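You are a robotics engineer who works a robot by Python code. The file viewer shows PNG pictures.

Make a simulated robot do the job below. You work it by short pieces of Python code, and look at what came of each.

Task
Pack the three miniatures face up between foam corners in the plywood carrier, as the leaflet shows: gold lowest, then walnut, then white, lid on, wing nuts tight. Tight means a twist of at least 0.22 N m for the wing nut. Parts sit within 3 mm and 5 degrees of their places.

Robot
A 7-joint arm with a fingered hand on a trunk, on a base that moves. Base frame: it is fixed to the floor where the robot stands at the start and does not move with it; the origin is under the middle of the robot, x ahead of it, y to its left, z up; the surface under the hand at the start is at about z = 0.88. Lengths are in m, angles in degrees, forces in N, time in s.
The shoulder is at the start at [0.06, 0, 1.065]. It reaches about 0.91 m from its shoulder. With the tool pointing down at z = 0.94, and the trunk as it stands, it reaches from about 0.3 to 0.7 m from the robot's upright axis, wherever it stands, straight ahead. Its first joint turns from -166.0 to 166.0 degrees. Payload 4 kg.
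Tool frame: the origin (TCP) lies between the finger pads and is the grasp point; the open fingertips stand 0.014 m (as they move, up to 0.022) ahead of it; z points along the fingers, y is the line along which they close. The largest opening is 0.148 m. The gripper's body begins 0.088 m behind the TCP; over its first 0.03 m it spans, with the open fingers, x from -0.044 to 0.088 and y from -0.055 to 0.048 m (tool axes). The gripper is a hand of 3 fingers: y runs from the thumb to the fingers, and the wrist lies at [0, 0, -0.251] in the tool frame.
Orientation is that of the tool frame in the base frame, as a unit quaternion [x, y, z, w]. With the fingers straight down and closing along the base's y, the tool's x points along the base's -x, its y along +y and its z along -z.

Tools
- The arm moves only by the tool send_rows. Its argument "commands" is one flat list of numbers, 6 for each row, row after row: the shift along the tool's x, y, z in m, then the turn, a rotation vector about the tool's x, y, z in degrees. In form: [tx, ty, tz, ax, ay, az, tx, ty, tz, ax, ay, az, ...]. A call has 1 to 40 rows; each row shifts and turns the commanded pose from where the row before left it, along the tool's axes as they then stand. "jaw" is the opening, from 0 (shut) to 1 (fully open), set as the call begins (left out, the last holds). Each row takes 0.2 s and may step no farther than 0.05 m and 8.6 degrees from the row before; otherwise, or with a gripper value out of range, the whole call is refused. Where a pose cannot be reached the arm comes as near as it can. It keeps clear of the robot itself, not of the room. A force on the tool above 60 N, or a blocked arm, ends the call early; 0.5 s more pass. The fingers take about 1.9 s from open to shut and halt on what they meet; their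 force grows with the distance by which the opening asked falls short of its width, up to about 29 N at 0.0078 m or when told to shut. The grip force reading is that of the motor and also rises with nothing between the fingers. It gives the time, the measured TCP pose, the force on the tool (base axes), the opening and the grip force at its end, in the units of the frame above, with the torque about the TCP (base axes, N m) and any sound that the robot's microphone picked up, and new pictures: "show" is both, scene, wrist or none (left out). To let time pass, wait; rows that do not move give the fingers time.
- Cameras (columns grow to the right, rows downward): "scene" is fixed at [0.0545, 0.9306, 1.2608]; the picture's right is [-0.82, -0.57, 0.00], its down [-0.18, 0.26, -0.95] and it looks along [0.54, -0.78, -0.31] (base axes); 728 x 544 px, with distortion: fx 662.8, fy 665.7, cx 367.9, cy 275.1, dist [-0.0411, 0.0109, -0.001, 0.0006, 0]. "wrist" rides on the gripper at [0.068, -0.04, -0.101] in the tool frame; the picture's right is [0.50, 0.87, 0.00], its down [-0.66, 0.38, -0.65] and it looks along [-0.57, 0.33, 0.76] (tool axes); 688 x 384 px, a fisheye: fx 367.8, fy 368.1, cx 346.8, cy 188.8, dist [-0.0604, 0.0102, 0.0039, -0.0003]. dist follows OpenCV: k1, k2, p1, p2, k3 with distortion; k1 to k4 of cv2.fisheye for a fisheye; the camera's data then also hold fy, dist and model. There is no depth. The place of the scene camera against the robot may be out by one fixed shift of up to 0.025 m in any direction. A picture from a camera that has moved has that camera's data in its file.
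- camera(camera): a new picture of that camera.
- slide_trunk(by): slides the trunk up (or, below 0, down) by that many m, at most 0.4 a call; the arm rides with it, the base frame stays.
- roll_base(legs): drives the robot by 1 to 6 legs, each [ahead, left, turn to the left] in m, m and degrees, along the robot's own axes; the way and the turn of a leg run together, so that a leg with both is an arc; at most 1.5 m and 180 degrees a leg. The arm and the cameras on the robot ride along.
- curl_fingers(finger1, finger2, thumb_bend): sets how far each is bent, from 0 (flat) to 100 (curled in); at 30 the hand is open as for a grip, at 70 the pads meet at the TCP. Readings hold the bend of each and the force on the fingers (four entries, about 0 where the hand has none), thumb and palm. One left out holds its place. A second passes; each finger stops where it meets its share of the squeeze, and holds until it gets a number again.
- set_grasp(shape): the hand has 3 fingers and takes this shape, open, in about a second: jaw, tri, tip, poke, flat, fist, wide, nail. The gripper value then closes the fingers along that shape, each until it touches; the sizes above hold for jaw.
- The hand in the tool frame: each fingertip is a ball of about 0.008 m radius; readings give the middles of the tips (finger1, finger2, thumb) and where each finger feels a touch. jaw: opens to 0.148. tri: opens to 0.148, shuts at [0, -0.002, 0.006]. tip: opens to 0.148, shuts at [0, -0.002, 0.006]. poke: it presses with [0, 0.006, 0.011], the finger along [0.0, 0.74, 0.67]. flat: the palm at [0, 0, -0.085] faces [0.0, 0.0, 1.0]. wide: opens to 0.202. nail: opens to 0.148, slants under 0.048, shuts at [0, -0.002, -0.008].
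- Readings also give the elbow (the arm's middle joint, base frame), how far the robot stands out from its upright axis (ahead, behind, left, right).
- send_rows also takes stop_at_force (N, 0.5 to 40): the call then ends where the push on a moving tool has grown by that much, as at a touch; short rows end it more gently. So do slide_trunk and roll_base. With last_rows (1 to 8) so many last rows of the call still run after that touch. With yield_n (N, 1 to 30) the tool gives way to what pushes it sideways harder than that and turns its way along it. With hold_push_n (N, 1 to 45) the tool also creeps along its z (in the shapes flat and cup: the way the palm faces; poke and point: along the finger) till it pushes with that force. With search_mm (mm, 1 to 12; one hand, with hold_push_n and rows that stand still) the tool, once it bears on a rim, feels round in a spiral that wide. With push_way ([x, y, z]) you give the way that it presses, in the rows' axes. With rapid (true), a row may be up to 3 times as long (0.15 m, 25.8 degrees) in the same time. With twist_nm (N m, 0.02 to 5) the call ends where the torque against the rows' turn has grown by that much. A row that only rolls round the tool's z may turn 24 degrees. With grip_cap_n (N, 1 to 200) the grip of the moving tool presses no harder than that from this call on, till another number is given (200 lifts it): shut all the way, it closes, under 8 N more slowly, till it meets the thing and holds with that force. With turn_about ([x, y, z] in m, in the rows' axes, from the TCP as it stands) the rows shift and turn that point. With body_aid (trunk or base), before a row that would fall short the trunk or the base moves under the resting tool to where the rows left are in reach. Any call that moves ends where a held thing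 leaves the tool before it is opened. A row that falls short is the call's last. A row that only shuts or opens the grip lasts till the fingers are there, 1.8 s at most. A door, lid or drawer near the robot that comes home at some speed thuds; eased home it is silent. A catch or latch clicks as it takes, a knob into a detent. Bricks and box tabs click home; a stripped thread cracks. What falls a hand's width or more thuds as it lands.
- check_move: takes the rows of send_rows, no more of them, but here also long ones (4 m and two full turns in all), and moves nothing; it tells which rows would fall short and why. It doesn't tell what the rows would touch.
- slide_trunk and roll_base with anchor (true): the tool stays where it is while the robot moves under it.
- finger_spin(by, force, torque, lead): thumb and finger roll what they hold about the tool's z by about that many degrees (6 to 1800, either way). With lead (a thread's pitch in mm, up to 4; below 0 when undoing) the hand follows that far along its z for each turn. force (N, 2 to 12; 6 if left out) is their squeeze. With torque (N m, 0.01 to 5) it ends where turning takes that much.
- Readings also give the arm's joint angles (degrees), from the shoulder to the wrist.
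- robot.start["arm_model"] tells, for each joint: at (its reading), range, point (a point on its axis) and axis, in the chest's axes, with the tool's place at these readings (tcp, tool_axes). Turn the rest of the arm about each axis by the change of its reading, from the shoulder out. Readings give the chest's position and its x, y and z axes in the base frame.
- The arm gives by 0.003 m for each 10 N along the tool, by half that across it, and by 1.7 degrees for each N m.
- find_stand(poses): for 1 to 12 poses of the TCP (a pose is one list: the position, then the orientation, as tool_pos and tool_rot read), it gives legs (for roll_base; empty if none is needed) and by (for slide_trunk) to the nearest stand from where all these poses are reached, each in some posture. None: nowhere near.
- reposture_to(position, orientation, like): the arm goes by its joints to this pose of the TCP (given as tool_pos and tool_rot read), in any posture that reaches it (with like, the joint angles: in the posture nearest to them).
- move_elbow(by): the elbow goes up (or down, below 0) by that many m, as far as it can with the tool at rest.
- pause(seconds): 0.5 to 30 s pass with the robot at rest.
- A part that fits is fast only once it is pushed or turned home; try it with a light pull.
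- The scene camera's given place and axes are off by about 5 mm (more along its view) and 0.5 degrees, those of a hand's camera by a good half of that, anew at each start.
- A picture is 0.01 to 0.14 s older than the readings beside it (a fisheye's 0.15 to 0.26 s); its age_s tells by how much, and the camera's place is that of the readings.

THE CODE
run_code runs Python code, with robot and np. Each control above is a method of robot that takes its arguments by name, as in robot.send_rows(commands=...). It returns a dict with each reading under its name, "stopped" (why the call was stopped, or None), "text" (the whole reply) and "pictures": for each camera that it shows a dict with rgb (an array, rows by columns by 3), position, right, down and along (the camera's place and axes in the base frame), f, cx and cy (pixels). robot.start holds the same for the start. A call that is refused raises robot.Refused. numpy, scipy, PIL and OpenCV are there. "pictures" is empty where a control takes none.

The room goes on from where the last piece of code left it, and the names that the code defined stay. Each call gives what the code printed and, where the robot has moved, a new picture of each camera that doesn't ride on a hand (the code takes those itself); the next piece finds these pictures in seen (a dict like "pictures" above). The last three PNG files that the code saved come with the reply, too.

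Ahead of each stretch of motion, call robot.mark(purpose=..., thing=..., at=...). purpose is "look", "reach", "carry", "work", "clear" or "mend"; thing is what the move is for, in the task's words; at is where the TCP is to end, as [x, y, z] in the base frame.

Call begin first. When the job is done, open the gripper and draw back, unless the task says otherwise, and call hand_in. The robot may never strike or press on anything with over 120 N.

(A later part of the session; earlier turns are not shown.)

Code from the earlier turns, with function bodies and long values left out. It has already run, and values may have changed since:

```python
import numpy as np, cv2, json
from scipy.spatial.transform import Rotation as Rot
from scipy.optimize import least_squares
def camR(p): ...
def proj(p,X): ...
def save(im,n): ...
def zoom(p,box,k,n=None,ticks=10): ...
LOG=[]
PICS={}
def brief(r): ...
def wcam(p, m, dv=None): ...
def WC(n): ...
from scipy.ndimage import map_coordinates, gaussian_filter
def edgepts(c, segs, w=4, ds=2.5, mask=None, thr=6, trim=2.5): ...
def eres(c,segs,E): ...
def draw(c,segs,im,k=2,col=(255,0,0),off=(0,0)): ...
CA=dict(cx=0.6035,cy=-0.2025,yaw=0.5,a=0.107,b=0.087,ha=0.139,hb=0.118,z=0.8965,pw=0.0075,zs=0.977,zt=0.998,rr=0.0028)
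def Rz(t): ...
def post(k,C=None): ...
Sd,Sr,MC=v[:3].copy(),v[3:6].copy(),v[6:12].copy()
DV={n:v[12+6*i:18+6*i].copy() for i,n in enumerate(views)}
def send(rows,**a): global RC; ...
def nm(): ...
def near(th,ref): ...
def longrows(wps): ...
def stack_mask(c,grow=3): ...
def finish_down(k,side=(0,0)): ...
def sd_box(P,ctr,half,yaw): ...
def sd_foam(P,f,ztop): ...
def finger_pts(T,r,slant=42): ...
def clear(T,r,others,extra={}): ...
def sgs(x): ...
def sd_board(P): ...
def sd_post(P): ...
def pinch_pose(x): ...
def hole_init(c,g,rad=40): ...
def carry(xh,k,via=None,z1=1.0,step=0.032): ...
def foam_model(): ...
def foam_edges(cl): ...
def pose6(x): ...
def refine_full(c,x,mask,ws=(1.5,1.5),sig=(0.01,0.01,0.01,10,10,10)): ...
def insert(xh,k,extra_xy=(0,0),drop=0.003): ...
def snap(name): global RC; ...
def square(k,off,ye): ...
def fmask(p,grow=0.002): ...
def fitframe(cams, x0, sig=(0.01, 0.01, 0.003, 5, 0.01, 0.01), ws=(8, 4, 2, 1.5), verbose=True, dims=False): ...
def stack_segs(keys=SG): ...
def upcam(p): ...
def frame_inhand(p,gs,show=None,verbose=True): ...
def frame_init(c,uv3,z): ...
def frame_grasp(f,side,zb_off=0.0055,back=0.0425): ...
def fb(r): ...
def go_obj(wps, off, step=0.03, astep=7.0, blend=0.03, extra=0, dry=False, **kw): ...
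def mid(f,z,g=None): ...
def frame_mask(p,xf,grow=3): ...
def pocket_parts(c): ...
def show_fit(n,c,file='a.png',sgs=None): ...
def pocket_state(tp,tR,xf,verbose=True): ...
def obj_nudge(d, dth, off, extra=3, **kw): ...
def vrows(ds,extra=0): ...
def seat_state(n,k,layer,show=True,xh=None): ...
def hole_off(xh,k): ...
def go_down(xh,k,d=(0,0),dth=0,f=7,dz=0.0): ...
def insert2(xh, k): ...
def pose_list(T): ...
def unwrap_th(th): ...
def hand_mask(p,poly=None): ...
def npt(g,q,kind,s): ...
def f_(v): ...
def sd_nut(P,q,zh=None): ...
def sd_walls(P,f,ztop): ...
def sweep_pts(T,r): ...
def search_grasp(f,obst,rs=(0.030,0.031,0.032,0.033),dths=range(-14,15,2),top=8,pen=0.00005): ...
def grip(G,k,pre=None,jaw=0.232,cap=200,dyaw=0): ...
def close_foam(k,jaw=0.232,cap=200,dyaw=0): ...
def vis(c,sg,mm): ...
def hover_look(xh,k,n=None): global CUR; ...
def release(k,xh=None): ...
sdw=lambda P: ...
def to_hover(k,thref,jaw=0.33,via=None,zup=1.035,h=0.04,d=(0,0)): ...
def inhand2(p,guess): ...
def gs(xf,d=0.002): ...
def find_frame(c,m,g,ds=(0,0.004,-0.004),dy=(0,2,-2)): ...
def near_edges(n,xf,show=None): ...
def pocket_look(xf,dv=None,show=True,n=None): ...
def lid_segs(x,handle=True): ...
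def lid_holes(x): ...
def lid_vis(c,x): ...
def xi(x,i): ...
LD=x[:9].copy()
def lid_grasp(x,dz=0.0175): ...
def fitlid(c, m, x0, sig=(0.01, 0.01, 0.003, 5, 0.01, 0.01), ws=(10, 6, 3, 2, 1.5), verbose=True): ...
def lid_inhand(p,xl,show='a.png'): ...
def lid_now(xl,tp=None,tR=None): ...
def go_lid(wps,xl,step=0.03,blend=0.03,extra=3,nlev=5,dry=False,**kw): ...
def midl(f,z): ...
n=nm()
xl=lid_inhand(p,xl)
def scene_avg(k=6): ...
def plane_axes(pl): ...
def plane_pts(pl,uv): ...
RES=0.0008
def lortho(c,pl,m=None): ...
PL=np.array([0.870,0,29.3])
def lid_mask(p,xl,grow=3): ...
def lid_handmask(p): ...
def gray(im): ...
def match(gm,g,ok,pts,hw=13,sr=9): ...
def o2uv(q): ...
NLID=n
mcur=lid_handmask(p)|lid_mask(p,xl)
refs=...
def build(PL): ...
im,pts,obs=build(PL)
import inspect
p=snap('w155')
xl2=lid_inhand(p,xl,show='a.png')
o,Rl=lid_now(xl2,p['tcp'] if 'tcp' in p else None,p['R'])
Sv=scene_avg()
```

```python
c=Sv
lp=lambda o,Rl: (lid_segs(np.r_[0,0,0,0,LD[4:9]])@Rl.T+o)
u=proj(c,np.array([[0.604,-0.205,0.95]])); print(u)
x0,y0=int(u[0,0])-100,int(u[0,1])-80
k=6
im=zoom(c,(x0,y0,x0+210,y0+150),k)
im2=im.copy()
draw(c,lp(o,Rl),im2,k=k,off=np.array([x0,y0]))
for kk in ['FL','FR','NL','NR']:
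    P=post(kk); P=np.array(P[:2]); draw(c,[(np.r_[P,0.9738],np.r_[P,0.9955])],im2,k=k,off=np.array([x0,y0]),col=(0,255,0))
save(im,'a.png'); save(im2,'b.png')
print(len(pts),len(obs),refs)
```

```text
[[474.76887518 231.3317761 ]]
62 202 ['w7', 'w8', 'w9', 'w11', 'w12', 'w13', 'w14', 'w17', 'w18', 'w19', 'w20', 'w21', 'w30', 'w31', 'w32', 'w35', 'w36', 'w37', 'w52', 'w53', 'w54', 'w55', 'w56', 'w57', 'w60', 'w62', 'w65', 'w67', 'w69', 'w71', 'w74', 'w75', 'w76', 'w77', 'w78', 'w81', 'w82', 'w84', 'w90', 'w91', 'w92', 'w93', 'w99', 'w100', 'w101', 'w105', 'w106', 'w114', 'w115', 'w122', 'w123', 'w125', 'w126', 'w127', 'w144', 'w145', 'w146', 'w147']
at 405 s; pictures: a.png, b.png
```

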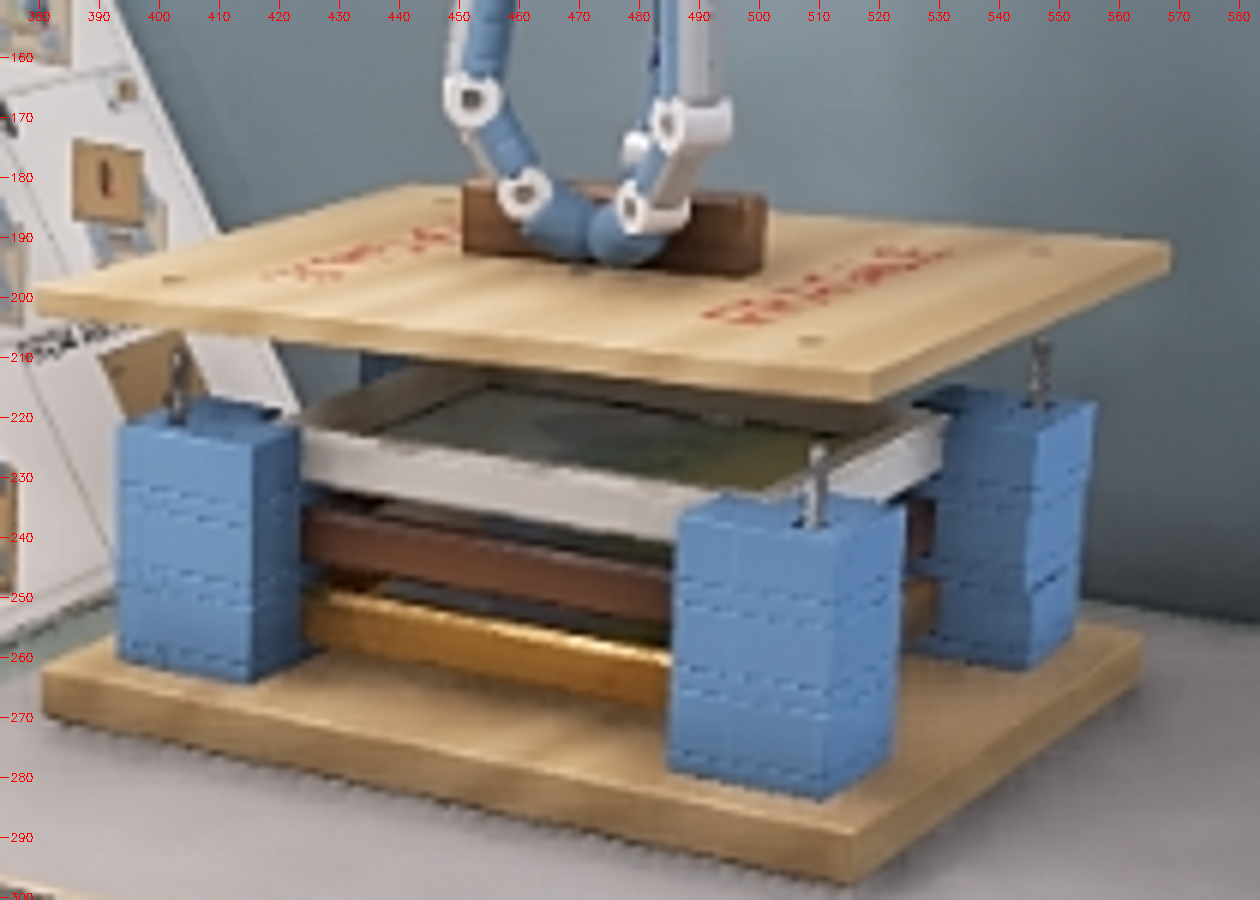

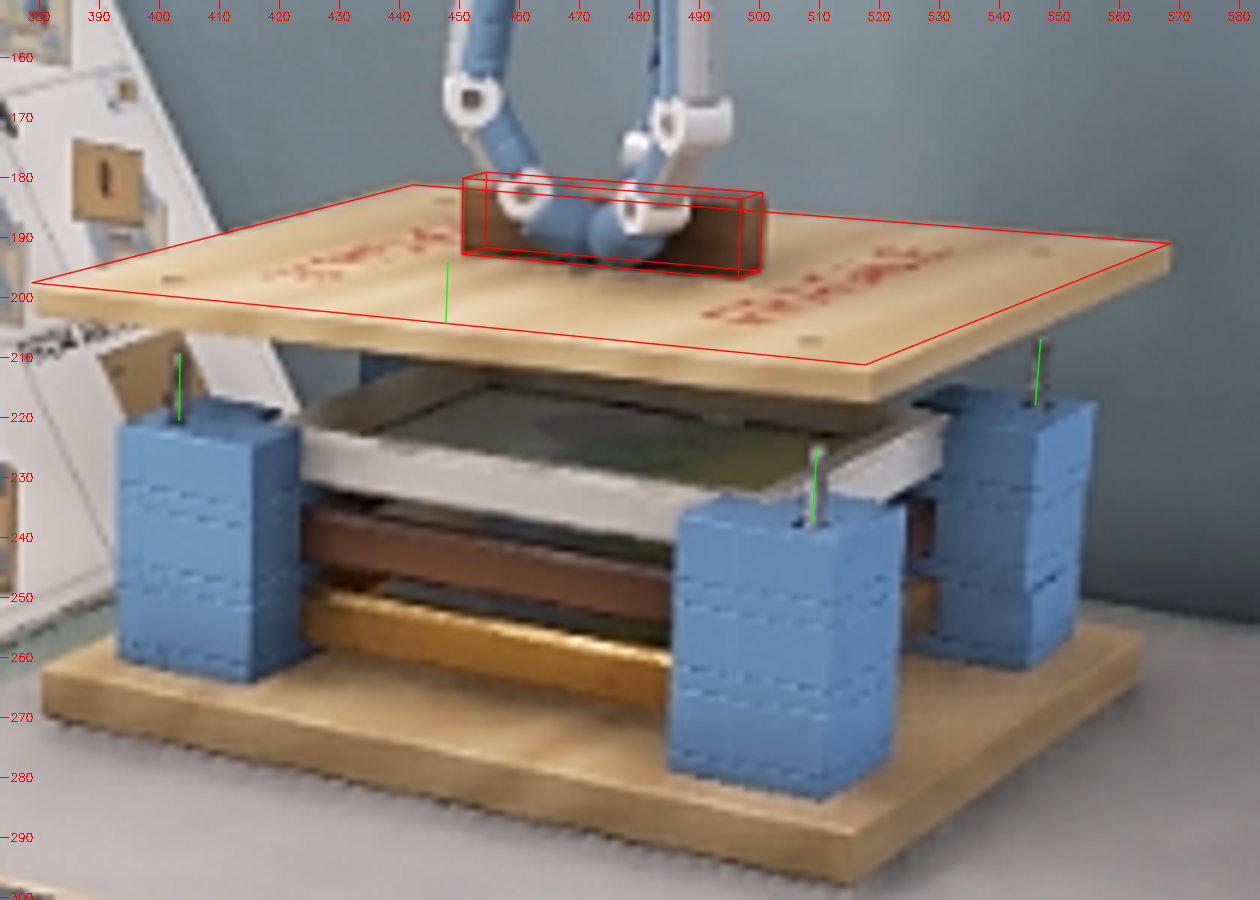

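```python
from collections import Counter
print(Counter([o_[0] for o_ in obs])); print({k:(DV[k][:3]*1e3).round(1).tolist() for k in set(o_[0] for o_ in obs) if k in DV})
def bundle(name,pts,obs,PL,sp=0.002,sr=0.0015,rs=(0.0003,0.0005)):
    js=sorted(set(o_[1] for o_ in obs)); ji={j:i for i,j in enumerate(js)}; ks=sorted(set(o_[0] for o_ in obs)); ki={k:i for i,k in enumerate(ks)}
    uv0=o2uv(pts[js]); c0=wcam(PICS[name],MC,None); ucur=proj(c0,plane_pts(PL,uv0))
    G={k:[o_ for o_ in obs if o_[0]==k] for k in ks}
    def f(x):
        dv=x[:6]; pl=np.array(PL)+x[6:9]; uv=uv0+x[9:9+2*len(js)].reshape(-1,2); dr=x[9+2*len(js):].reshape(-1,6); X=plane_pts(pl,uv)
        e=[((proj(wcam(PICS[name],MC,dv),X)-ucur)/0.15).ravel()]
        for k in ks:
            e.append(((proj(wcam(PICS[k],MC,DV.get(k,np.zeros(6))+dr[ki[k]]),X[[ji[o_[1]] for o_ in G[k]]])-np.array([o_[2] for o_ in G[k]]))/0.2).ravel())
        e=np.concatenate(e); e=np.sign(e)*np.sqrt(2*np.log1p(e*e/2))
        return np.r_[e,dv[:3]/sp,dv[3:]/sr,x[6:9]/[0.01,3,3],(dr/np.r_[[rs[0]]*3,[rs[1]]*3]).ravel()]
    n=9+2*len(js)+6*len(ks); xs=np.full(n,0.001); xs[7:9]=0.5
    o_=least_squares(f,np.zeros(n),x_scale=xs); C=np.linalg.inv(o_.jac.T@o_.jac)
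    return o_.x,C,js,uv0,o_
x,C,js,uv0,oo=bundle(NLID,pts,obs,PL)
print('dv',(x[:3]*1e3).round(2),np.degrees(x[3:6]).round(3),'sd',(np.sqrt(np.diag(C))[:3]*1e3).round(2),'plane',np.array(PL)+x[6:9],'med',np.median(np.abs(oo.fun)))
```

```text
Counter({'w7': 24, 'w114': 12, 'w8': 11, 'w9': 10, 'w74': 10, 'w17': 9, 'w65': 9, 'w76': 9, 'w105': 9, 'w115': 9, 'w67': 8, 'w69': 8, 'w75': 8, 'w106': 8, 'w81': 7, 'w35': 6, 'w99': 6, 'w82': 5, 'w57': 4, 'w11': 3, 'w12': 3, 'w13': 3, 'w14': 3, 'w36': 3, 'w77': 3, 'w78': 3, 'w84': 3, 'w100': 3, 'w101': 3})
{'w9': [1.3, -0.6, -0.1], 'w36': [0.6, -1.8, -0.2], 'w13': [0.7, -0.3, -1.7], 'w74': [1.2, -1.4, 0.0], 'w7': [0.2, 2.0, 0.4], 'w105': [-0.6, -1.2, 0.5], 'w69': [1.4, -0.5, -0.8], 'w106': [0.8, -1.7, 1.1], 'w100': [0.4, -1.7, -1.7], 'w67': [2.0, 0.6, -0.4], 'w76': [0.8, 0.0, -2.3], 'w115': [0.7, -0.9, 1.3], 'w65': [1.2, -0.1, -0.6], 'w17': [1.7, 0.1, 0.5], 'w84': [1.8, -1.5, -0.6], 'w12': [1.1, -0.1, -2.1], 'w99': [1.9, -2.5, -1.0], 'w114': [1.2, 0.1, 1.2], 'w77': [1.5, -0.4, -1.6], 'w35': [0.0, -0.5, -0.8], 'w11': [-0.5, -1.7, -0.6], 'w81': [1.6, -0.6, -1.3], 'w101': [0.5, -1.7, -1.8], 'w82': [0.4, -0.5, -0.6], 'w8': [-1.3, 0.8, 0.3], 'w78': [1.3, -0.3, -1.6], 'w14': [1.0, -0.3, -1.6], 'w57': [0.8, -1.6, 1.1], 'w75': [1.2, -1.1, -0.5]}
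dv [-1.07 -0.4   0.11] [-0.068 -0.022 -0.093] sd [0.39 0.43 0.49] plane [ 0.87072368  1.20496309 30.09245484] med 0.2703043912482577
at 405 s; pictures: none, as the robot has not moved
```

```python
DV[NLID]=x[:6].copy()
def lid_world(name,xl,dv=None):
    p=PICS[name]; c=wcam(p,MC,dv); cu=upcam(p)
    # lid pose: from the upright tool frame, through the camera, to the map
    Rw=camR(c).T@camR(cu); o=np.array(c['position'])+Rw@(xl[:3]-np.array(cu['position'])); Rl=Rw@pose6(xl); return o,Rl
def lidstr(o,Rl): return 'c %s n %s yaw %.2f'%(o.round(4),Rl[:,2].round(4),near(np.degrees(np.arctan2(Rl[1,0],Rl[0,0]))-180,0))
print('raw',lidstr(*lid_world(NLID,xl2))); ol,Rl=lid_world(NLID,xl2,DV[NLID]); print('loc',lidstr(ol,Rl))
```

```text
raw c [ 0.6081 -0.2066  1.0217] n [ 0.0374 -0.0207  0.9991] yaw -1.13
loc c [ 0.6071 -0.2073  1.0218] n [ 0.0369 -0.0196  0.9991] yaw -1.22
at 405 s; pictures: none, as the robot has not moved
```

```python
def boxsegs(o,R_,a,b,t):
    T=[o+R_@np.array([i*a,j*b,0]) for i,j in((1,1),(1,-1),(-1,-1),(-1,1))]; Bt=[q-R_[:,2]*t for q in T]
    return T,Bt   # FL,FR,NR,NL
def scam(c,w):
    q=dict(c); M2=camR(c)@Rot.from_rotvec(w[:3]).as_matrix().T; q['right'],q['down'],q['along']=M2; q['position']=np.array(c['position'])+w[3:6]; return q
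def scene_lid(c,ol,Rl,sp=(0.003,0.003,0.0006),sa=0.15,show=True):
    Rl0=Rl@Rz(180)
    def model(x):
        cc=scam(c,x[:6]); T,Bt=boxsegs(np.array([CA['cx'],CA['cy'],CA['z']]),Rz(CA['yaw']),CA['ha'],CA['hb'],x[6])
        fr=lambda A,B,t0,t1:(A+(B-A)*t0,A+(B-A)*t1)
        sb=[(T[0],T[3]),(Bt[0],Bt[3]),(T[3],T[2]),(Bt[3],Bt[2]),(T[0],Bt[0]),(T[2],Bt[2]),fr(T[0],T[1],0,0.17)]
        for k in ('FL','NL','NR'):
            P=post(k); d=P-c['position']; d[2]=0; d/=np.linalg.norm(d); l=np.cross([0,0,1.],d)
            for sn in(-1,1): sb.append((P+sn*l*(x[14])+[0,0,0.9745],P+sn*l*(x[14])+[0,0,0.9955]))
        T,Bt=boxsegs(ol+x[7:10],Rot.from_rotvec(x[10:13]).as_matrix()@Rl0,0.14,0.12,x[13])
        sl=[(T[0],T[3]),(Bt[0],Bt[3]),(T[3],T[2]),(Bt[3],Bt[2]),(T[0],T[1]),fr(T[2],T[1],0,0.5),(T[0],Bt[0]),(T[2],Bt[2])]
        return cc,np.array(sb),np.array(sl)
    x=np.r_[np.zeros(6),0.018,np.zeros(6),0.010,0.003]; x0=x.copy(); sg=np.r_[[0.002]*3,[0.002]*3,0.005,sp,[np.radians(sa)]*3,0.002,0.001]
    for w_ in (2,1.5,1.2):
        cc,sb,sl=model(x); Eb=edgepts(cc,sb,w=w_,thr=3,ds=1.5,trim=1.8); El=edgepts(cc,sl,w=w_,thr=3,ds=1.5,trim=1.8)
        def f(x):
            cc,sb,sl=model(x); e=np.r_[eres(cc,sb,Eb),eres(cc,sl,El)]/0.2; return np.r_[0.6*np.sign(e)*np.sqrt(2*np.log1p(e*e/2)),(x-x0)/sg]
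        o_=least_squares(f,x,x_scale=0.001); x=o_.x
    C=np.linalg.inv(o_.jac.T@o_.jac); cc,sb,sl=model(x); o2=ol+x[7:10]; R2=Rot.from_rotvec(x[10:13]).as_matrix()@Rl
    print('cam',np.degrees(x[:3]).round(3),(x[3:6]*1e3).round(1),'tb %.4f tl %.4f rr %.4f'%(x[6],x[13],x[14]),'d',(x[7:10]*1e3).round(2),'sd',(np.sqrt(np.diag(C))[7:10]*1e3).round(2),'rot',np.degrees(x[10:13]).round(2))
    print('scene',lidstr(o2,R2))
    for nm_,sg_,E in(('board',sb,Eb),('lid',sl,El)):
        e=eres(cc,sg_,E); print(nm_,[(i,int((E[0]==i).sum()),round(float(np.median(e[E[0]==i])),2)) for i in range(len(sg_)) if (E[0]==i).any()])
    if show:
        im=zoom(c,(374,151,584,301),6); draw(cc,np.r_[sb,sl],im,k=6,off=np.array([374,151])); save(im,'a.png')
    return o2,R2
print(post('FL'))
o2,R2=scene_lid(Sv,ol,Rl)
```

```text
[ 0.7131601  -0.11810647  0.        ]
cam [ 0.081  0.017 -0.036] [ 2.1 -1.3  2. ] tb 0.0167 tl 0.0083 rr 0.0030 d [-0.57  4.59  0.3 ] sd [0.68 1.55 0.39] rot [-0.37 -0.07  0.2 ]
scene c [ 0.6066 -0.2027  1.0221] n [ 0.0357 -0.013   0.9993] yaw -1.04
board [(0, 90, 0.01), (1, 90, -0.06), (2, 37, -0.2), (3, 38, 0.85), (4, 4, 0.22), (5, 3, -0.57), (6, 7, 0.63), (7, 5, -0.18), (8, 5, 0.6), (9, 6, 0.03), (10, 6, -0.09), (11, 5, 0.07), (12, 5, -0.11)]
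lid [(0, 92, -0.05), (1, 92, 0.05), (2, 35, 0.06), (3, 35, -0.1), (4, 42, 0.08), (5, 43, -0.0)]
at 405 s; pictures: a.png
```

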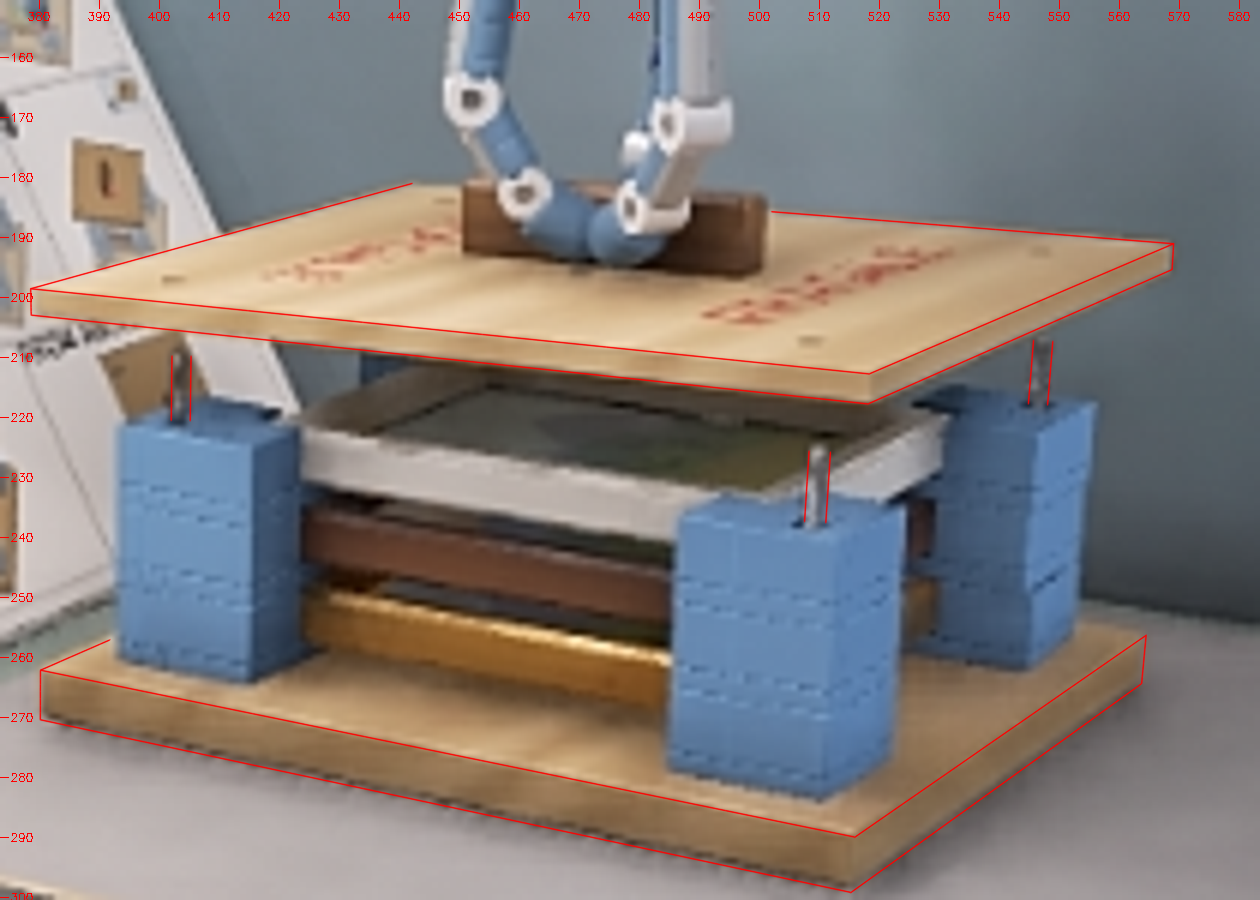

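```python
def blob(c,u0,rx,ry,it=3):
    g=c['rgb'].astype(np.float32).mean(2); u=np.array(u0,float)
    for _ in range(it):
        xs=np.arange(-rx,rx+0.01,0.25); ys=np.arange(-ry,ry+0.01,0.25); X,Y=np.meshgrid(xs,ys); v=map_coordinates(g,[Y+u[1],X+u[0]],order=3)
        rr=(X/rx)**2+(Y/ry)**2; ring=(rr>0.7)&(rr<=1.0); A=np.c_[np.ones(ring.sum()),X[ring],Y[ring]]; co=np.linalg.lstsq(A,v[ring],rcond=None)[0]
        d=np.clip(co[0]+co[1]*X+co[2]*Y-v,0,None)*(rr<0.8); d=np.clip(d-0.3*d.max(),0,None); u=u+[(d*X).sum()/d.sum(),(d*Y).sum()/d.sum()]
    return u
def holes_w(o,Rl): return lid_holes(np.zeros(4))@(Rl@Rz(180)).T+o
Sv=scene_avg(12)
Hp=proj(Sv,holes_w(ol,Rl)); Hr=proj(Sv,holes_w(*lid_world(NLID,xl2)))
for i,k in enumerate(['FL','FR','NR','NL']):
    b=blob(Sv,Hp[i],4.5,2.2); print(k,b.round(2),'vs loc',(b-Hp[i]).round(2),'vs raw',(b-Hr[i]).round(2))
# rods: centre of symmetry
def rodx(c,k):
    g=c['rgb'].astype(np.float32); out=[]
    for z in np.arange(0.976,0.993,0.002):
        u=proj(c,(post(k)+[0,0,z])[None])[0]; xs=np.arange(-4,4.01,0.1); v=np.stack([map_coordinates(g[...,ch],[np.full_like(xs,u[1]),u[0]+xs],order=3) for ch in range(3)],1)
        gr=np.linalg.norm(np.gradient(v,axis=0),axis=1); l=xs[xs<-0.8][gr[xs<-0.8].argmax()]; r=xs[xs>0.8][gr[xs>0.8].argmax()]; out.append((round(l,1),round(r,1)))
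    return out
for k in('FL','NL','NR'): print(k,[(float(a),float(b)) for a,b in rodx(Sv,k)])
cu=upcam(PICS['w155']); Hu=proj(cu,lid_holes(np.zeros(4))@pose6(xl2).T+xl2[:3])
for i in range(4):
    print(i,Hu[i].round(1))
    if abs(Hu[i,0]-648)<20 or abs(Hu[i,0]-128)<20:
        b=blob(cu,Hu[i],13,13); print(b.round(2),(b-Hu[i]).round(2))
zoom(PICS['w155'],(620,55,680,110),12,'a.png'); zoom(PICS['w155'],(85,180,155,230),12,'b.png')
```

```text
FL [402.12 197.16] vs loc [-0.72  0.74] vs raw [-0.11  0.69]
FR [451.23 183.77] vs loc [ 2.68 -0.38] vs raw [ 3.35 -0.5 ]
NR [547.07 192.51] vs loc [-0.23  0.42] vs raw [0.42 0.36]
NL [508.5 207.3] vs loc [-0.21  0.72] vs raw [0.35 0.75]
FL [(-1.9, 1.4), (-0.9, 0.8), (-1.0, 0.8), (-1.0, 3.8), (-2.0, 1.9), (-1.3, 4.0), (-1.2, 4.0), (-1.0, 3.6), (-1.1, 2.7)]
NL [(-1.3, 0.8), (-0.9, 0.8), (-1.0, 0.8), (-0.9, 0.8), (-1.7, 2.2), (-1.5, 2.1), (-3.8, 2.2), (-1.0, 4.0), (-1.1, 0.8)]
NR [(-1.7, 2.2), (-1.8, 2.1), (-1.0, 0.8), (-1.0, 1.4), (-1.0, 2.0), (-1.1, 1.3), (-1.3, 1.3), (-1.2, 1.8), (-1.3, 1.9)]
0 [ 276.1 -198.9]
1 [648.4  80.9]
[648.    82.21] [-0.43  1.32]
2 [373.  317.8]
3 [127.7 203.7]
[128.97 206.06] [1.23 2.37]
at 405 s; pictures: a.png, b.png
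```

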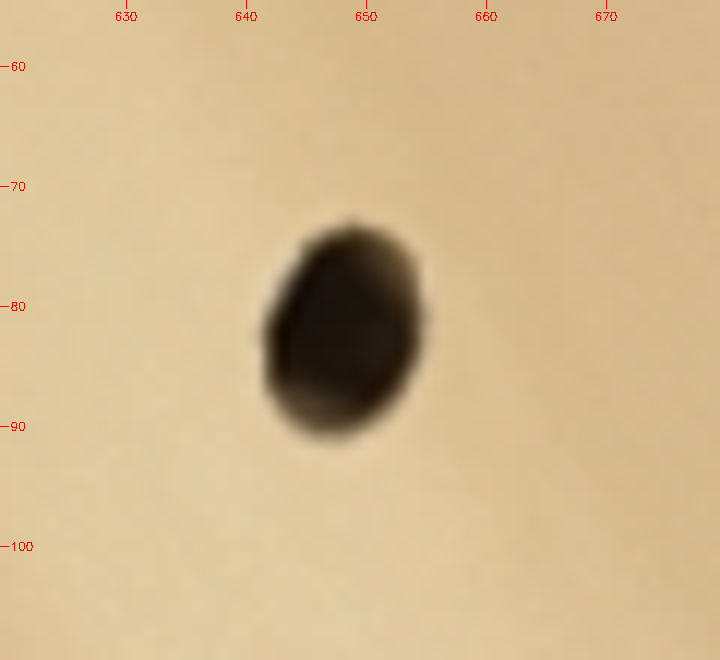

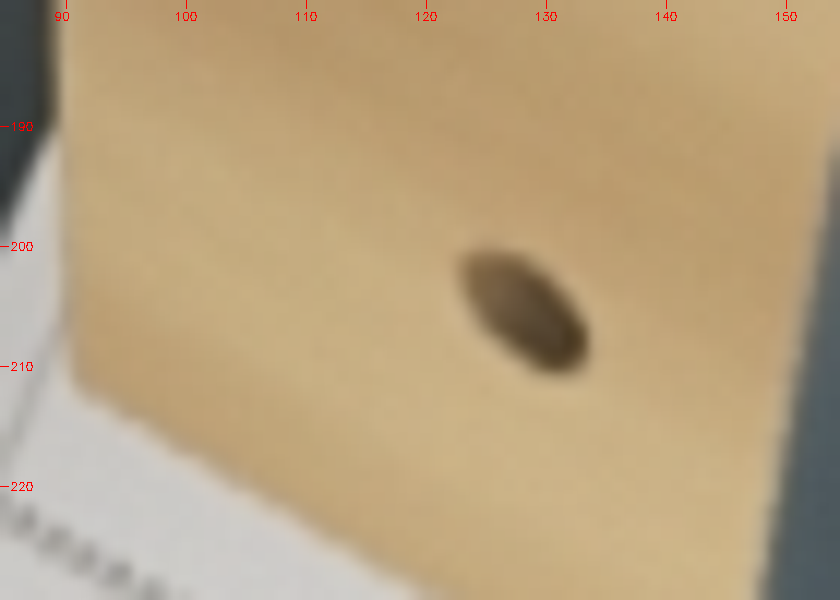

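```python
def lid_ortho(p,xl,ctr,half=0.012,res=0.0001):
    cu=upcam(p); s=np.arange(-half,half+1e-9,res); X,Y=np.meshgrid(s,s); P=np.stack([ctr[0]+X,ctr[1]+Y,0*X],-1).reshape(-1,3)@pose6(xl).T+xl[:3]
    u=proj(cu,P).reshape(X.shape+(2,)).astype(np.float32); return cv2.remap(p['rgb'],u[...,0],u[...,1],cv2.INTER_CUBIC),s
def hole_off(p,xl,ctr):
    im,s=lid_ortho(p,xl,ctr); g=im.astype(np.float32).mean(2); c0=np.zeros(2)
    for it in range(3):
        pts_=[]
        for a in np.radians(np.arange(0,360,10)):
            r=np.arange(0.002,0.007,0.00005); X=c0[0]+r*np.cos(a); Y=c0[1]+r*np.sin(a); v=map_coordinates(g,[(Y-s[0])/(s[1]-s[0]),(X-s[0])/(s[1]-s[0])],order=1); j=gaussian_filter(v,3,order=1).argmax(); pts_.append((X[j],Y[j]))
        pts_=np.array(pts_); o_=least_squares(lambda q:(np.linalg.norm(pts_-q[:2],axis=1)-q[2])*1e3,np.r_[c0,0.004],loss='cauchy',f_scale=0.2,x_scale=0.001); c0=o_.x[:2]
    return o_.x,im
H0=lid_holes(np.zeros(4)); ims=[]
for i in(1,3):
    q,im=hole_off(PICS['w155'],xl2,H0[i]); print(i,H0[i],(q*1e3).round(2)); ims.append(im)
save(cv2.resize(np.hstack(ims),None,fx=2,fy=2),'a.png')
print(pose6(xl2).round(3), upcam(PICS['w155'])['position'])
```

```text
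1 [ 0.1083 -0.0879  0.    ] [-0.45 -0.47  4.15]
3 [-0.1083  0.0879  0.    ] [-1.57 -0.47  4.07]
[[-0.998 -0.011  0.056]
 [ 0.006 -0.996 -0.087]
 [ 0.056 -0.087  0.995]] [-0.07083905 -0.04278881  0.10395066]
at 405 s; pictures: a.png
```

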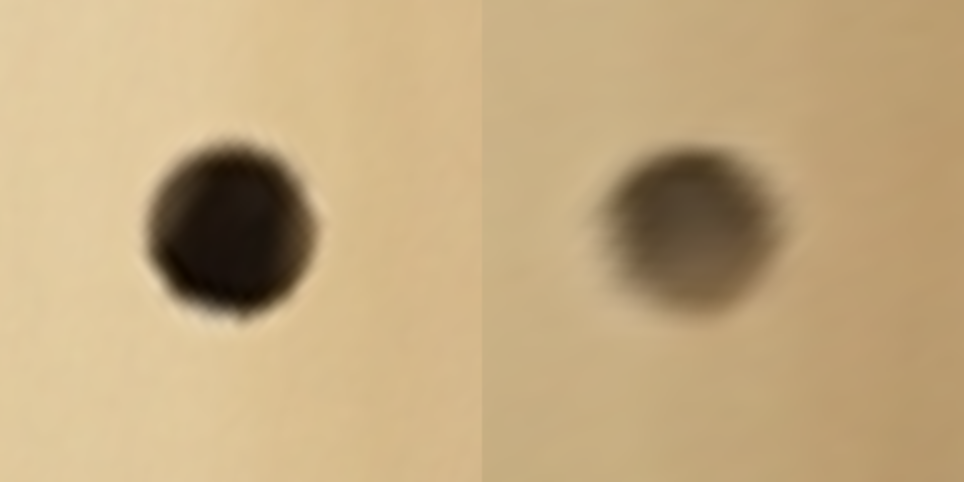

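```python
xl=xl2.copy()
robot.mark(purpose='carry',thing='lid',at=[0.602,-0.199,1.029])
r=go_lid([(0.6041,-0.205,1.0088,-0.517)],xl,step=0.004,extra=3,nlev=3)
p=snap('w156'); xl=lid_inhand(p,xl); print('raw',lidstr(*lid_world('w156',xl)))
for i in(1,3): print(i,(hole_off(p,xl,H0[i])[0]*1e3).round(2))
```

```text
t 407.1 stop None pos [0.5964, -0.1984, 1.0294] th -90.24 z [ 0.0498 -0.0839 -0.9952] F [0.4, 0.1, -3.5] T [0.02, 0.0, 0.03] gap 0.0191 gf 15.3
lid [ 0.0017 -0.0041 -0.0198] [179.82   5.11   3.43] n 344 med 0.26
raw c [ 0.5987 -0.2044  1.0102] n [ 0.0079 -0.0034  1.    ] yaw -0.30
1 [-1.    0.95  4.08]
3 [-2.53 -0.43  4.1 ]
at 407 s; pictures: scene, a.png
```

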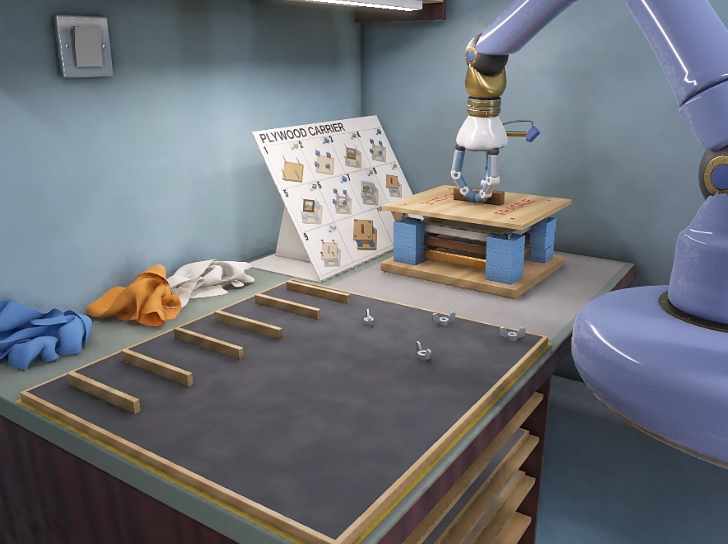

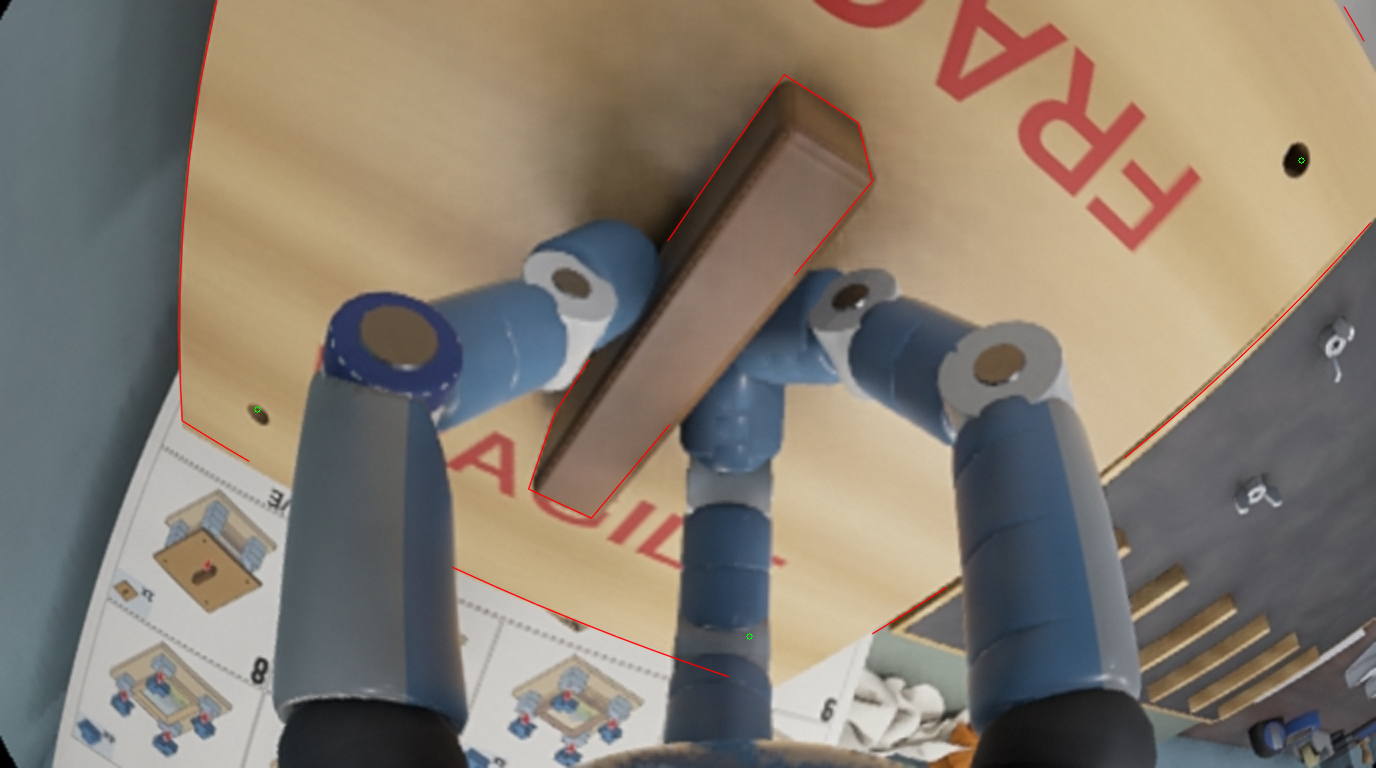

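```python
def lid_fit2(name,x0,show=None):
    p=PICS[name]; c=upcam(p); m=fmask(p,grow=0.001); m[368:]=1; x=x0.copy(); L0=lid_segs(np.r_[0,0,0,0,LD[4:9]])
    for w_ in (3,1.5,1.2):
        hs=[]
        for i in(1,3):
            q,_=hole_off(p,x,H0[i]); hs.append(proj(c,((H0[i]+[q[0],q[1],0])@pose6(x).T+x[:3])[None])[0])
        hs=np.array(hs); HM=H0[[1,3]]+np.array([[-0.00045,-0.00047,0],[-0.00157,-0.00047,0]])
        if w_==3:
            x=least_squares(lambda z:np.r_[((proj(c,HM@pose6(z).T+z[:3])-hs)/0.2).ravel(),(z-x0)/[.0002,.0002,.0003,0.2,0.5,0.7]],x,x_scale=[.001,.001,.001,1,1,1]).x; continue
        I=lid_vis(c,np.r_[x[:4],LD[4:9]]); sg=np.concatenate([vis(c,(L0@pose6(x).T+x[:3])[[i]],m) for i in I]); loc=(sg-x[:3])@pose6(x); E=edgepts(c,sg,w=w_,mask=m,thr=4)
        def f(z):
            e=eres(c,loc@pose6(z).T+z[:3],E)/0.3; return np.r_[0.5*np.sign(e)*np.sqrt(2*np.log1p(e*e/2)),((proj(c,HM@pose6(z).T+z[:3])-hs)/0.15).ravel(),(z-x0)/[.002,.002,.002,2,2,2]]
        o_=least_squares(f,x,x_scale=[.001,.001,.001,1,1,1]); x=o_.x
    print('fit2',x[:3].round(4),x[3:].round(2),'hole res',(proj(c,HM@pose6(x).T+x[:3])-hs).round(2).ravel())
    return x
xa=lid_fit2('w155',xl2); xl=lid_fit2('w156',xl2)
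print('raw',lidstr(*lid_world('w156',xl)))
def lid_loc(name,xl):
    global NLID,mcur
    NLID=name; mcur=MK_lid(name,xl); im,pts,obs=build(PL); x,C,js,uv0,oo=bundle(name,pts,obs,PL); DV[name]=x[:6].copy()
    print('dv',(x[:3]*1e3).round(2),np.degrees(x[3:6]).round(3),'sd',(np.sqrt(np.diag(C))[:3]*1e3).round(2),'plane',(np.array(PL)+x[6:9]).round(4),'n',len(js),len(obs)); return lid_world(name,xl,DV[name])
print(np.array(LOG[-1]['rows'] if 'rows' in LOG[-1] else [l for l in LOG if 'rows' in l][-1]['rows']).reshape(-1,6).round(4))
```

```text
fit2 [ 0.002  -0.0039 -0.0203] [179.49   4.99   3.2 ] hole res [-0.02  0.    0.01 -0.01]
fit2 [ 0.0019 -0.0039 -0.0205] [179.84   4.78   3.09] hole res [-0.34 -0.16  0.03  0.12]
raw c [ 0.599  -0.2042  1.0095] n [0.0019 0.0024 1.    ] yaw -0.28
[[ 9.000e-04  5.000e-04  2.000e-03  4.031e-01 -6.553e-01 -7.830e-02]
 [ 1.400e-03  8.000e-04  3.200e-03  4.008e-01 -6.604e-01 -1.485e-01]
 [ 1.400e-03  8.000e-04  3.200e-03  4.028e-01 -6.592e-01 -1.487e-01]
 [ 1.200e-03  7.000e-04  3.100e-03 -9.800e-03 -1.530e-02 -1.750e-01]
 [ 5.000e-04  3.000e-04  1.300e-03 -3.900e-03 -6.100e-03 -7.000e-02]
 [ 0.000e+00  0.000e+00  0.000e+00  0.000e+00  0.000e+00  0.000e+00]
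 [ 0.000e+00  0.000e+00  0.000e+00  0.000e+00  0.000e+00  0.000e+00]
 [ 0.000e+00  0.000e+00  0.000e+00  0.000e+00  0.000e+00  0.000e+00]]
at 407 s; pictures: none, as the robot has not moved
```

```python
def MK_lid(name,xl): return np.maximum(lid_mask(PICS[name],xl),lid_handmask(PICS[name]))
ol,Rl=lid_loc('w156',xl); print('loc',lidstr(ol,Rl))
Sv=scene_avg(12)
Hp=proj(Sv,holes_w(ol+[0.001,0.00047,0],Rl))
for i,k in enumerate(['FL','FR','NR','NL']):
    if k=='FR': continue
    b=blob(Sv,Hp[i],4.5,2.2); print(k,b.round(2),'vs loc',(b-Hp[i]).round(2))
prev=None; out=[]
for l in LOG:
    if 'tool_pos' not in l: continue
    if prev is not None and 'rows' in l and not l.get('stopped'):
        R_=Rot.from_quat(prev['tool_rot']).as_matrix(); d=np.zeros(3); rw=np.array(l['rows']).reshape(-1,6)
        for q in rw: d+=R_@q[:3]; R_=R_@Rot.from_rotvec(np.radians(q[3:])).as_matrix()
        m=np.array(l['tool_pos'])-prev['tool_pos']
        out.append((l['time_s'],np.array(l['tool_pos']).round(3).tolist(),(d*1e3).round(1).tolist(),((m-d)*1e3).round(1).tolist()))
    prev=l
for o_ in out[-60:]: print(o_)
```

```text
dv [ 1.05 -0.13 -0.4 ] [ 0.001 -0.012 -0.115] sd [0.36 0.42 0.5 ] plane [ 0.8706  1.225  29.837 ] n 32 221
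loc c [ 0.6001 -0.2045  1.0092] n [0.0017 0.0024 1.    ] yaw -0.39
FL [404.64 203.94] vs loc [-0.02  1.06]
NR [548.52 200.01] vs loc [-0.26 -0.06]
NL [511.68 218.08] vs loc [-0.01  0.21]
(248.6, [0.694, 0.497, 0.916], [2.8, -1.5, -44.6], [3.0, 0.6, -0.3])
(251.0, [0.693, 0.497, 0.924], [-0.0, 0.0, 8.0], [0.4, -1.0, -0.8])
(256.5, [0.572, -0.204, 1.021], [-123.0, -703.3, 98.3], [1.6, 2.2, -1.8])
(258.0, [0.571, -0.207, 0.97], [-1.1, -0.4, -53.8], [0.0, -2.7, 2.5])
(258.9, [0.568, -0.206, 0.966], [-0.6, 2.0, -3.0], [-1.9, -0.3, -0.1])
(263.8, [0.57, -0.206, 1.026], [-0.4, 0.0, 82.3], [-2.0, -2.7, 0.5])
(268.2, [0.517, 0.235, 0.954], [-54.3, 438.9, -72.2], [1.7, 2.6, 0.5])
(269.1, [0.514, 0.236, 0.938], [-1.7, 2.0, -15.0], [-1.3, -1.0, -0.7])
(272.5, [0.513, 0.238, 0.914], [0.0, 0.0, 0.0], [0.1, 0.1, -0.2])
(273.8, [0.512, 0.237, 0.991], [0.0, 0.2, 76.4], [-0.7, -0.5, 1.1])
(278.0, [0.502, -0.118, 1.034], [-12.6, -152.6, 43.2], [0.9, 2.6, -0.2])
(283.1, [0.502, -0.118, 0.972], [0.0, 0.0, 0.0], [0.1, 0.1, -0.1])
(285.9, [0.517, 0.17, 0.954], [13.7, 287.3, -17.9], [1.6, 0.6, -0.5])
(286.6, [0.513, 0.169, 0.938], [-2.8, -0.3, -15.0], [-1.5, 0.1, -0.6])
(289.8, [0.515, 0.168, 0.913], [0.0, 0.0, 0.0], [0.0, 0.1, -0.3])
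(293.8, [0.706, -0.125, 1.039], [190.2, -292.6, 121.6], [0.5, -0.7, 4.2])
(294.9, [0.708, -0.122, 1.027], [1.7, 2.5, -12.4], [0.9, 0.2, 0.4])
(299.6, [0.706, -0.121, 0.973], [0.0, 0.0, 0.0], [0.0, -0.2, -0.3])
(301.3, [0.71, -0.12, 1.03], [0.0, 0.1, 57.9], [3.8, 1.6, -1.4])
(304.7, [0.59, 0.222, 0.957], [-117.5, 344.1, -75.1], [-2.1, -2.3, 2.2])
(305.6, [0.589, 0.225, 0.941], [-0.8, 3.2, -15.0], [-0.6, -0.7, -0.6])
(308.8, [0.59, 0.227, 0.914], [0.0, 0.0, 0.0], [0.0, 0.0, 0.0])
(310.9, [0.589, 0.226, 0.914], [0.0, -0.0, -2.6], [-0.7, -0.6, 2.9])
(312.2, [0.589, 0.226, 0.914], [0.0, 0.0, 0.0], [0.0, -0.1, -0.5])
(318.3, [0.708, -0.288, 1.034], [116.5, -513.3, 122.3], [2.5, -0.9, -2.5])
(319.2, [0.707, -0.289, 1.026], [0.2, -1.0, -8.3], [-1.1, 0.1, 0.1])
(322.3, [0.707, -0.289, 0.972], [0.5, -0.2, -55.7], [-0.9, -0.0, 2.5])
(323.0, [0.707, -0.289, 0.972], [0.7, -1.2, 0.8], [-0.4, 1.0, -0.8])
(325.2, [0.707, -0.289, 0.972], [0.0, 0.0, 0.0], [0.0, 0.0, 0.0])
(326.9, [0.707, -0.287, 1.029], [0.0, 0.1, 57.2], [-0.3, 1.9, -0.7])
(331.1, [0.598, 0.295, 0.955], [-108.0, 584.6, -70.5], [-0.9, -2.3, -3.1])
(331.9, [0.597, 0.3, 0.941], [-2.1, 3.3, -15.0], [1.0, 1.6, 0.6])
(335.1, [0.596, 0.299, 0.913], [0.0, 0.0, 0.0], [0.0, -0.1, -0.3])
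(336.0, [0.598, 0.298, 0.94], [-0.0, -0.0, 28.0], [1.6, -1.3, -0.8])
(341.1, [0.501, -0.287, 1.034], [-95.4, -583.6, 94.0], [-0.9, -0.6, -0.6])
(341.9, [0.498, -0.285, 1.025], [-1.7, 0.7, -8.0], [-1.4, 0.9, -0.3])
(344.4, [0.499, -0.286, 1.022], [-2.1, -0.6, 2.0], [-0.1, -0.7, -0.1])
(347.7, [0.498, -0.286, 0.973], [0.0, 0.0, -52.0], [-1.2, 0.3, 2.6])
(348.8, [0.498, -0.286, 0.973], [-0.0, -0.0, 2.0], [-0.1, 0.0, -1.9])
(349.8, [0.497, -0.286, 1.03], [0.0, -0.0, 57.1], [-0.7, -0.7, -0.5])
(354.5, [0.696, 0.326, 0.963], [201.3, 612.3, -68.3], [-2.3, 0.2, 2.2])
(358.3, [0.696, 0.326, 0.915], [-1.0, 0.2, -47.5], [0.6, -0.6, -1.0])
(360.5, [0.695, 0.326, 0.922], [-0.0, 0.0, 8.0], [-1.6, 1.0, -0.4])
(363.6, [0.696, 0.326, 0.936], [-0.0, 0.0, 14.0], [0.4, -0.8, -0.6])
(365.4, [0.692, 0.316, 0.96], [-0.0, -8.0, 18.0], [-1.9, -0.6, -2.1])
(369.3, [0.711, 0.355, 0.942], [17.1, -18.1, -18.9], [1.4, 1.3, -0.5])
(371.1, [0.71, 0.352, 0.916], [-0.7, -1.6, -25.5], [-0.2, -1.3, 0.5])
(371.8, [0.712, 0.353, 0.917], [2.8, 0.2, -0.0], [-0.4, 0.2, 0.9])
(374.4, [0.712, 0.35, 0.923], [-0.0, -2.0, 7.0], [-1.0, -1.2, -1.7])
(378.9, [0.568, -0.205, 1.021], [-140.4, -555.9, 99.3], [-2.6, 1.1, -1.2])
(380.2, [0.573, -0.204, 0.995], [0.9, 1.7, -26.7], [3.5, -1.1, 0.6])
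(381.1, [0.57, -0.203, 0.991], [-2.8, 0.7, -3.0], [0.0, 0.1, -0.9])
(386.3, [0.569, -0.205, 1.052], [0.1, -0.2, 83.6], [-0.2, -2.1, 1.9])
(390.9, [0.493, 0.462, 0.953], [-79.8, 662.8, -94.0], [4.2, 4.2, -5.1])
(393.1, [0.49, 0.463, 0.918], [-2.5, 0.7, -36.7], [-0.5, 0.1, 1.8])
(395.5, [0.49, 0.463, 0.918], [0.0, 0.0, 0.0], [0.2, -0.3, -0.3])
(397.9, [0.49, 0.462, 0.928], [-0.0, 0.0, 12.0], [-0.8, -1.2, -1.3])
(399.7, [0.488, 0.462, 0.94], [-0.0, -0.0, 10.0], [-1.5, -0.1, 1.5])
(405.4, [0.605, -0.2, 1.042], [112.9, -660.5, 103.0], [4.2, -1.1, -1.2])
(407.1, [0.596, -0.198, 1.029], [-4.9, 1.9, -13.1], [-3.8, -0.2, 0.9])
at 407 s; pictures: none, as the robot has not moved
```

```python
o,Rl_=lid_now(xl); print(o)
r=go_lid([(o[0]+0.0020,o[1]-0.0008,o[2]-0.003,-0.5)],xl,step=0.002,extra=3,nlev=2)
p=snap('w157'); xl=lid_fit2('w157',xl); print('raw',lidstr(*lid_world('w157',xl)))
ol,Rl=lid_loc('w157',xl); print('loc',lidstr(ol+[0.001,0.00047,0],Rl))
Sv=scene_avg(12)
Hp=proj(Sv,holes_w(np.array([CA['cx'],CA['cy'],ol[2]]),Rz(180+CA['yaw'])))
for i,k in enumerate(['FL','FR','NR','NL']):
    if k=='FR': continue
    b=blob(Sv,Hp[i],4.5,2.2); print(k,b.round(2),'vs target',(b-Hp[i]).round(2))
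zoom(Sv,(374,151,584,301),6,'a.png');
```

```text
[ 0.59906423 -0.20422519  1.00956136]
t 408.4 stop None pos [0.5993, -0.2002, 1.0272] th -90.24 z [ 0.0498 -0.0839 -0.9952] F [0.0, -0.4, -3.3] T [-0.02, -0.02, 0.01] gap 0.0191 gf 15.0
fit2 [ 0.0019 -0.0039 -0.0204] [179.73   4.85   3.17] hole res [-0.01  0.06  0.13  0.18]
raw c [ 0.6011 -0.2049  1.0065] n [ 0.0043 -0.001   1.    ] yaw -0.34
dv [ 1.37 -1.41 -0.39] [-0.102 -0.025 -0.077] sd [0.38 0.47 0.5 ] plane [ 0.8707  1.1955 29.984 ] n 28 149
loc c [ 0.6036 -0.2062  1.0061] n [3.8e-03 8.0e-04 1.0e+00] yaw -0.42
FL [403.79 205.05] vs target [0.21 1.09]
NR [548.03 201.73] vs target [0.63 0.12]
NL [510.76 219.97] vs target [0.72 0.69]
at 408 s; pictures: scene, a.png
```

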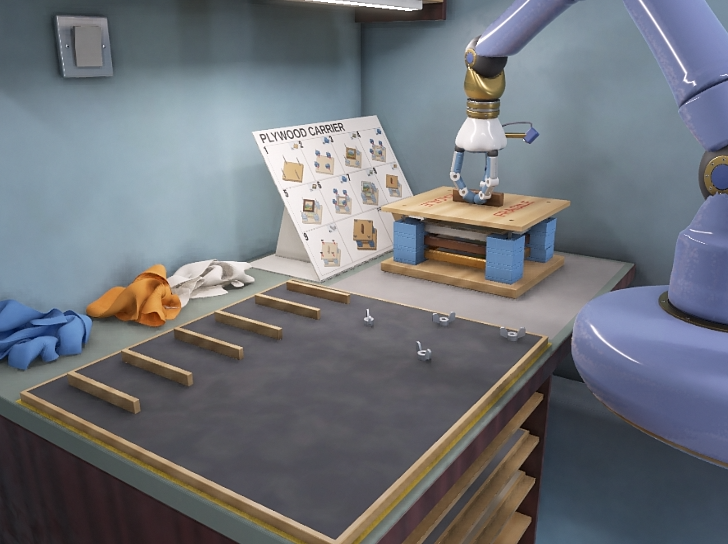

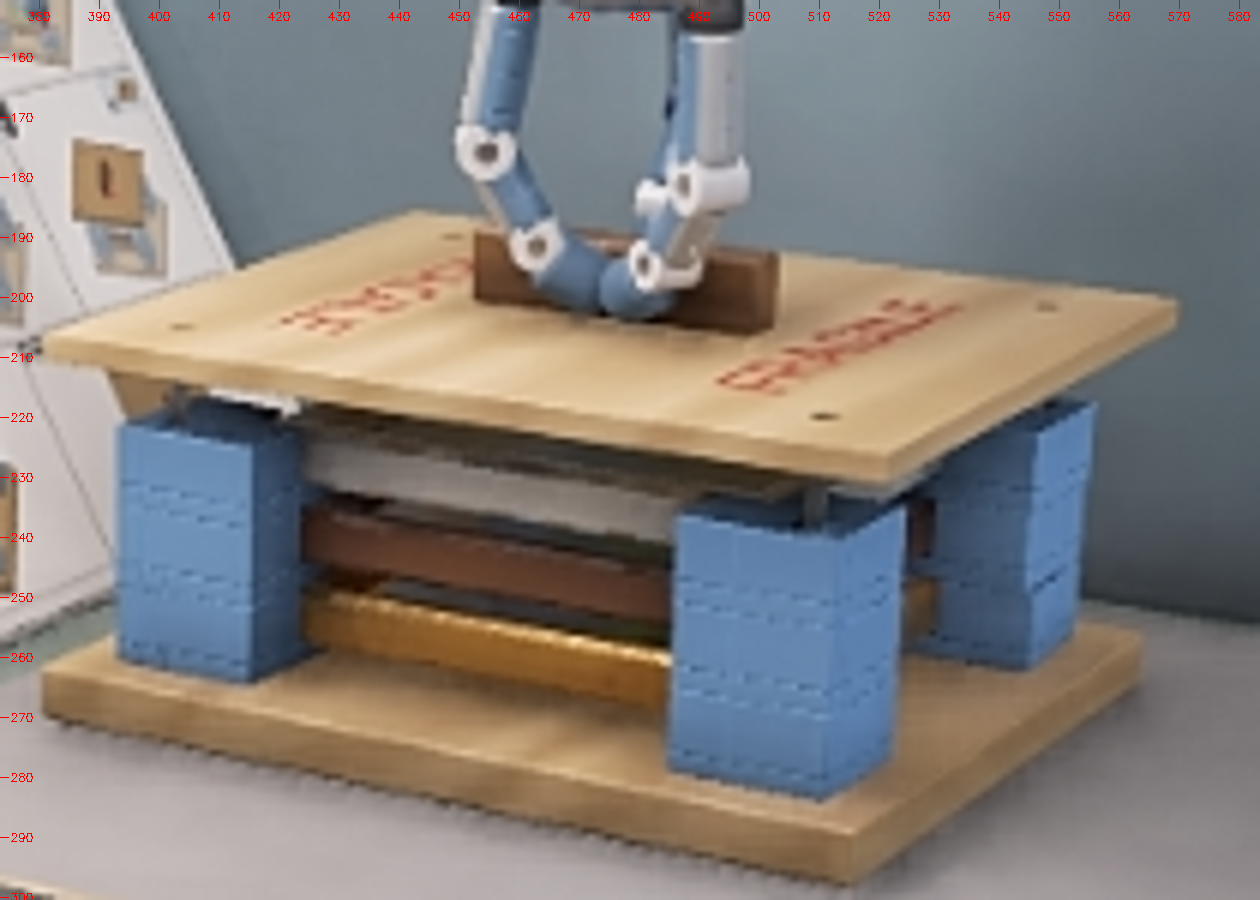

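```python
robot.mark(purpose='carry',thing='lid',at=[0.600,-0.200,1.004])
r=send(vrows([(0.0003,0.0006,-0.002),(0,0,-0.002),(0,0,-0.002),(0,0,-0.003),(0,0,-0.004),(0,0,-0.004),(0,0,-0.004),(0,0,-0.003),(0,0,-0.002)]),stop_at_force=5); brief(r)
p=snap('w158'); xl=lid_fit2('w158',xl); print('raw',lidstr(*lid_world('w158',xl)))
Sv=scene_avg(6); zoom(Sv,(374,151,584,301),6,'a.png'); save(cv2.resize(p['rgb'],None,fx=2,fy=2,interpolation=cv2.INTER_CUBIC),'b.png')
```

```text
t 410.8 stop stopped in row 9: the force on the tool changed by as much as was asked; the commanded pose now lies on the row's line, as far along as the tool got pos [0.5985, -0.1985, 1.0114] th -90.26 z [ 0.0558 -0.0899 -0.9944] F [-6.2, 0.5, 26.6] T [-0.17, 0.04, 0.02] gap 0.0193 gf 14.9
fit2 [ 0.0012 -0.0054 -0.0198] [180.04   6.21   3.6 ] hole res [ 0.06 -0.26 -0.08 -0.13]
raw c [ 0.6017 -0.2056  0.9932] n [ 0.0081 -0.0186  0.9998] yaw -0.07
at 412 s; pictures: scene, a.png, b.png
```

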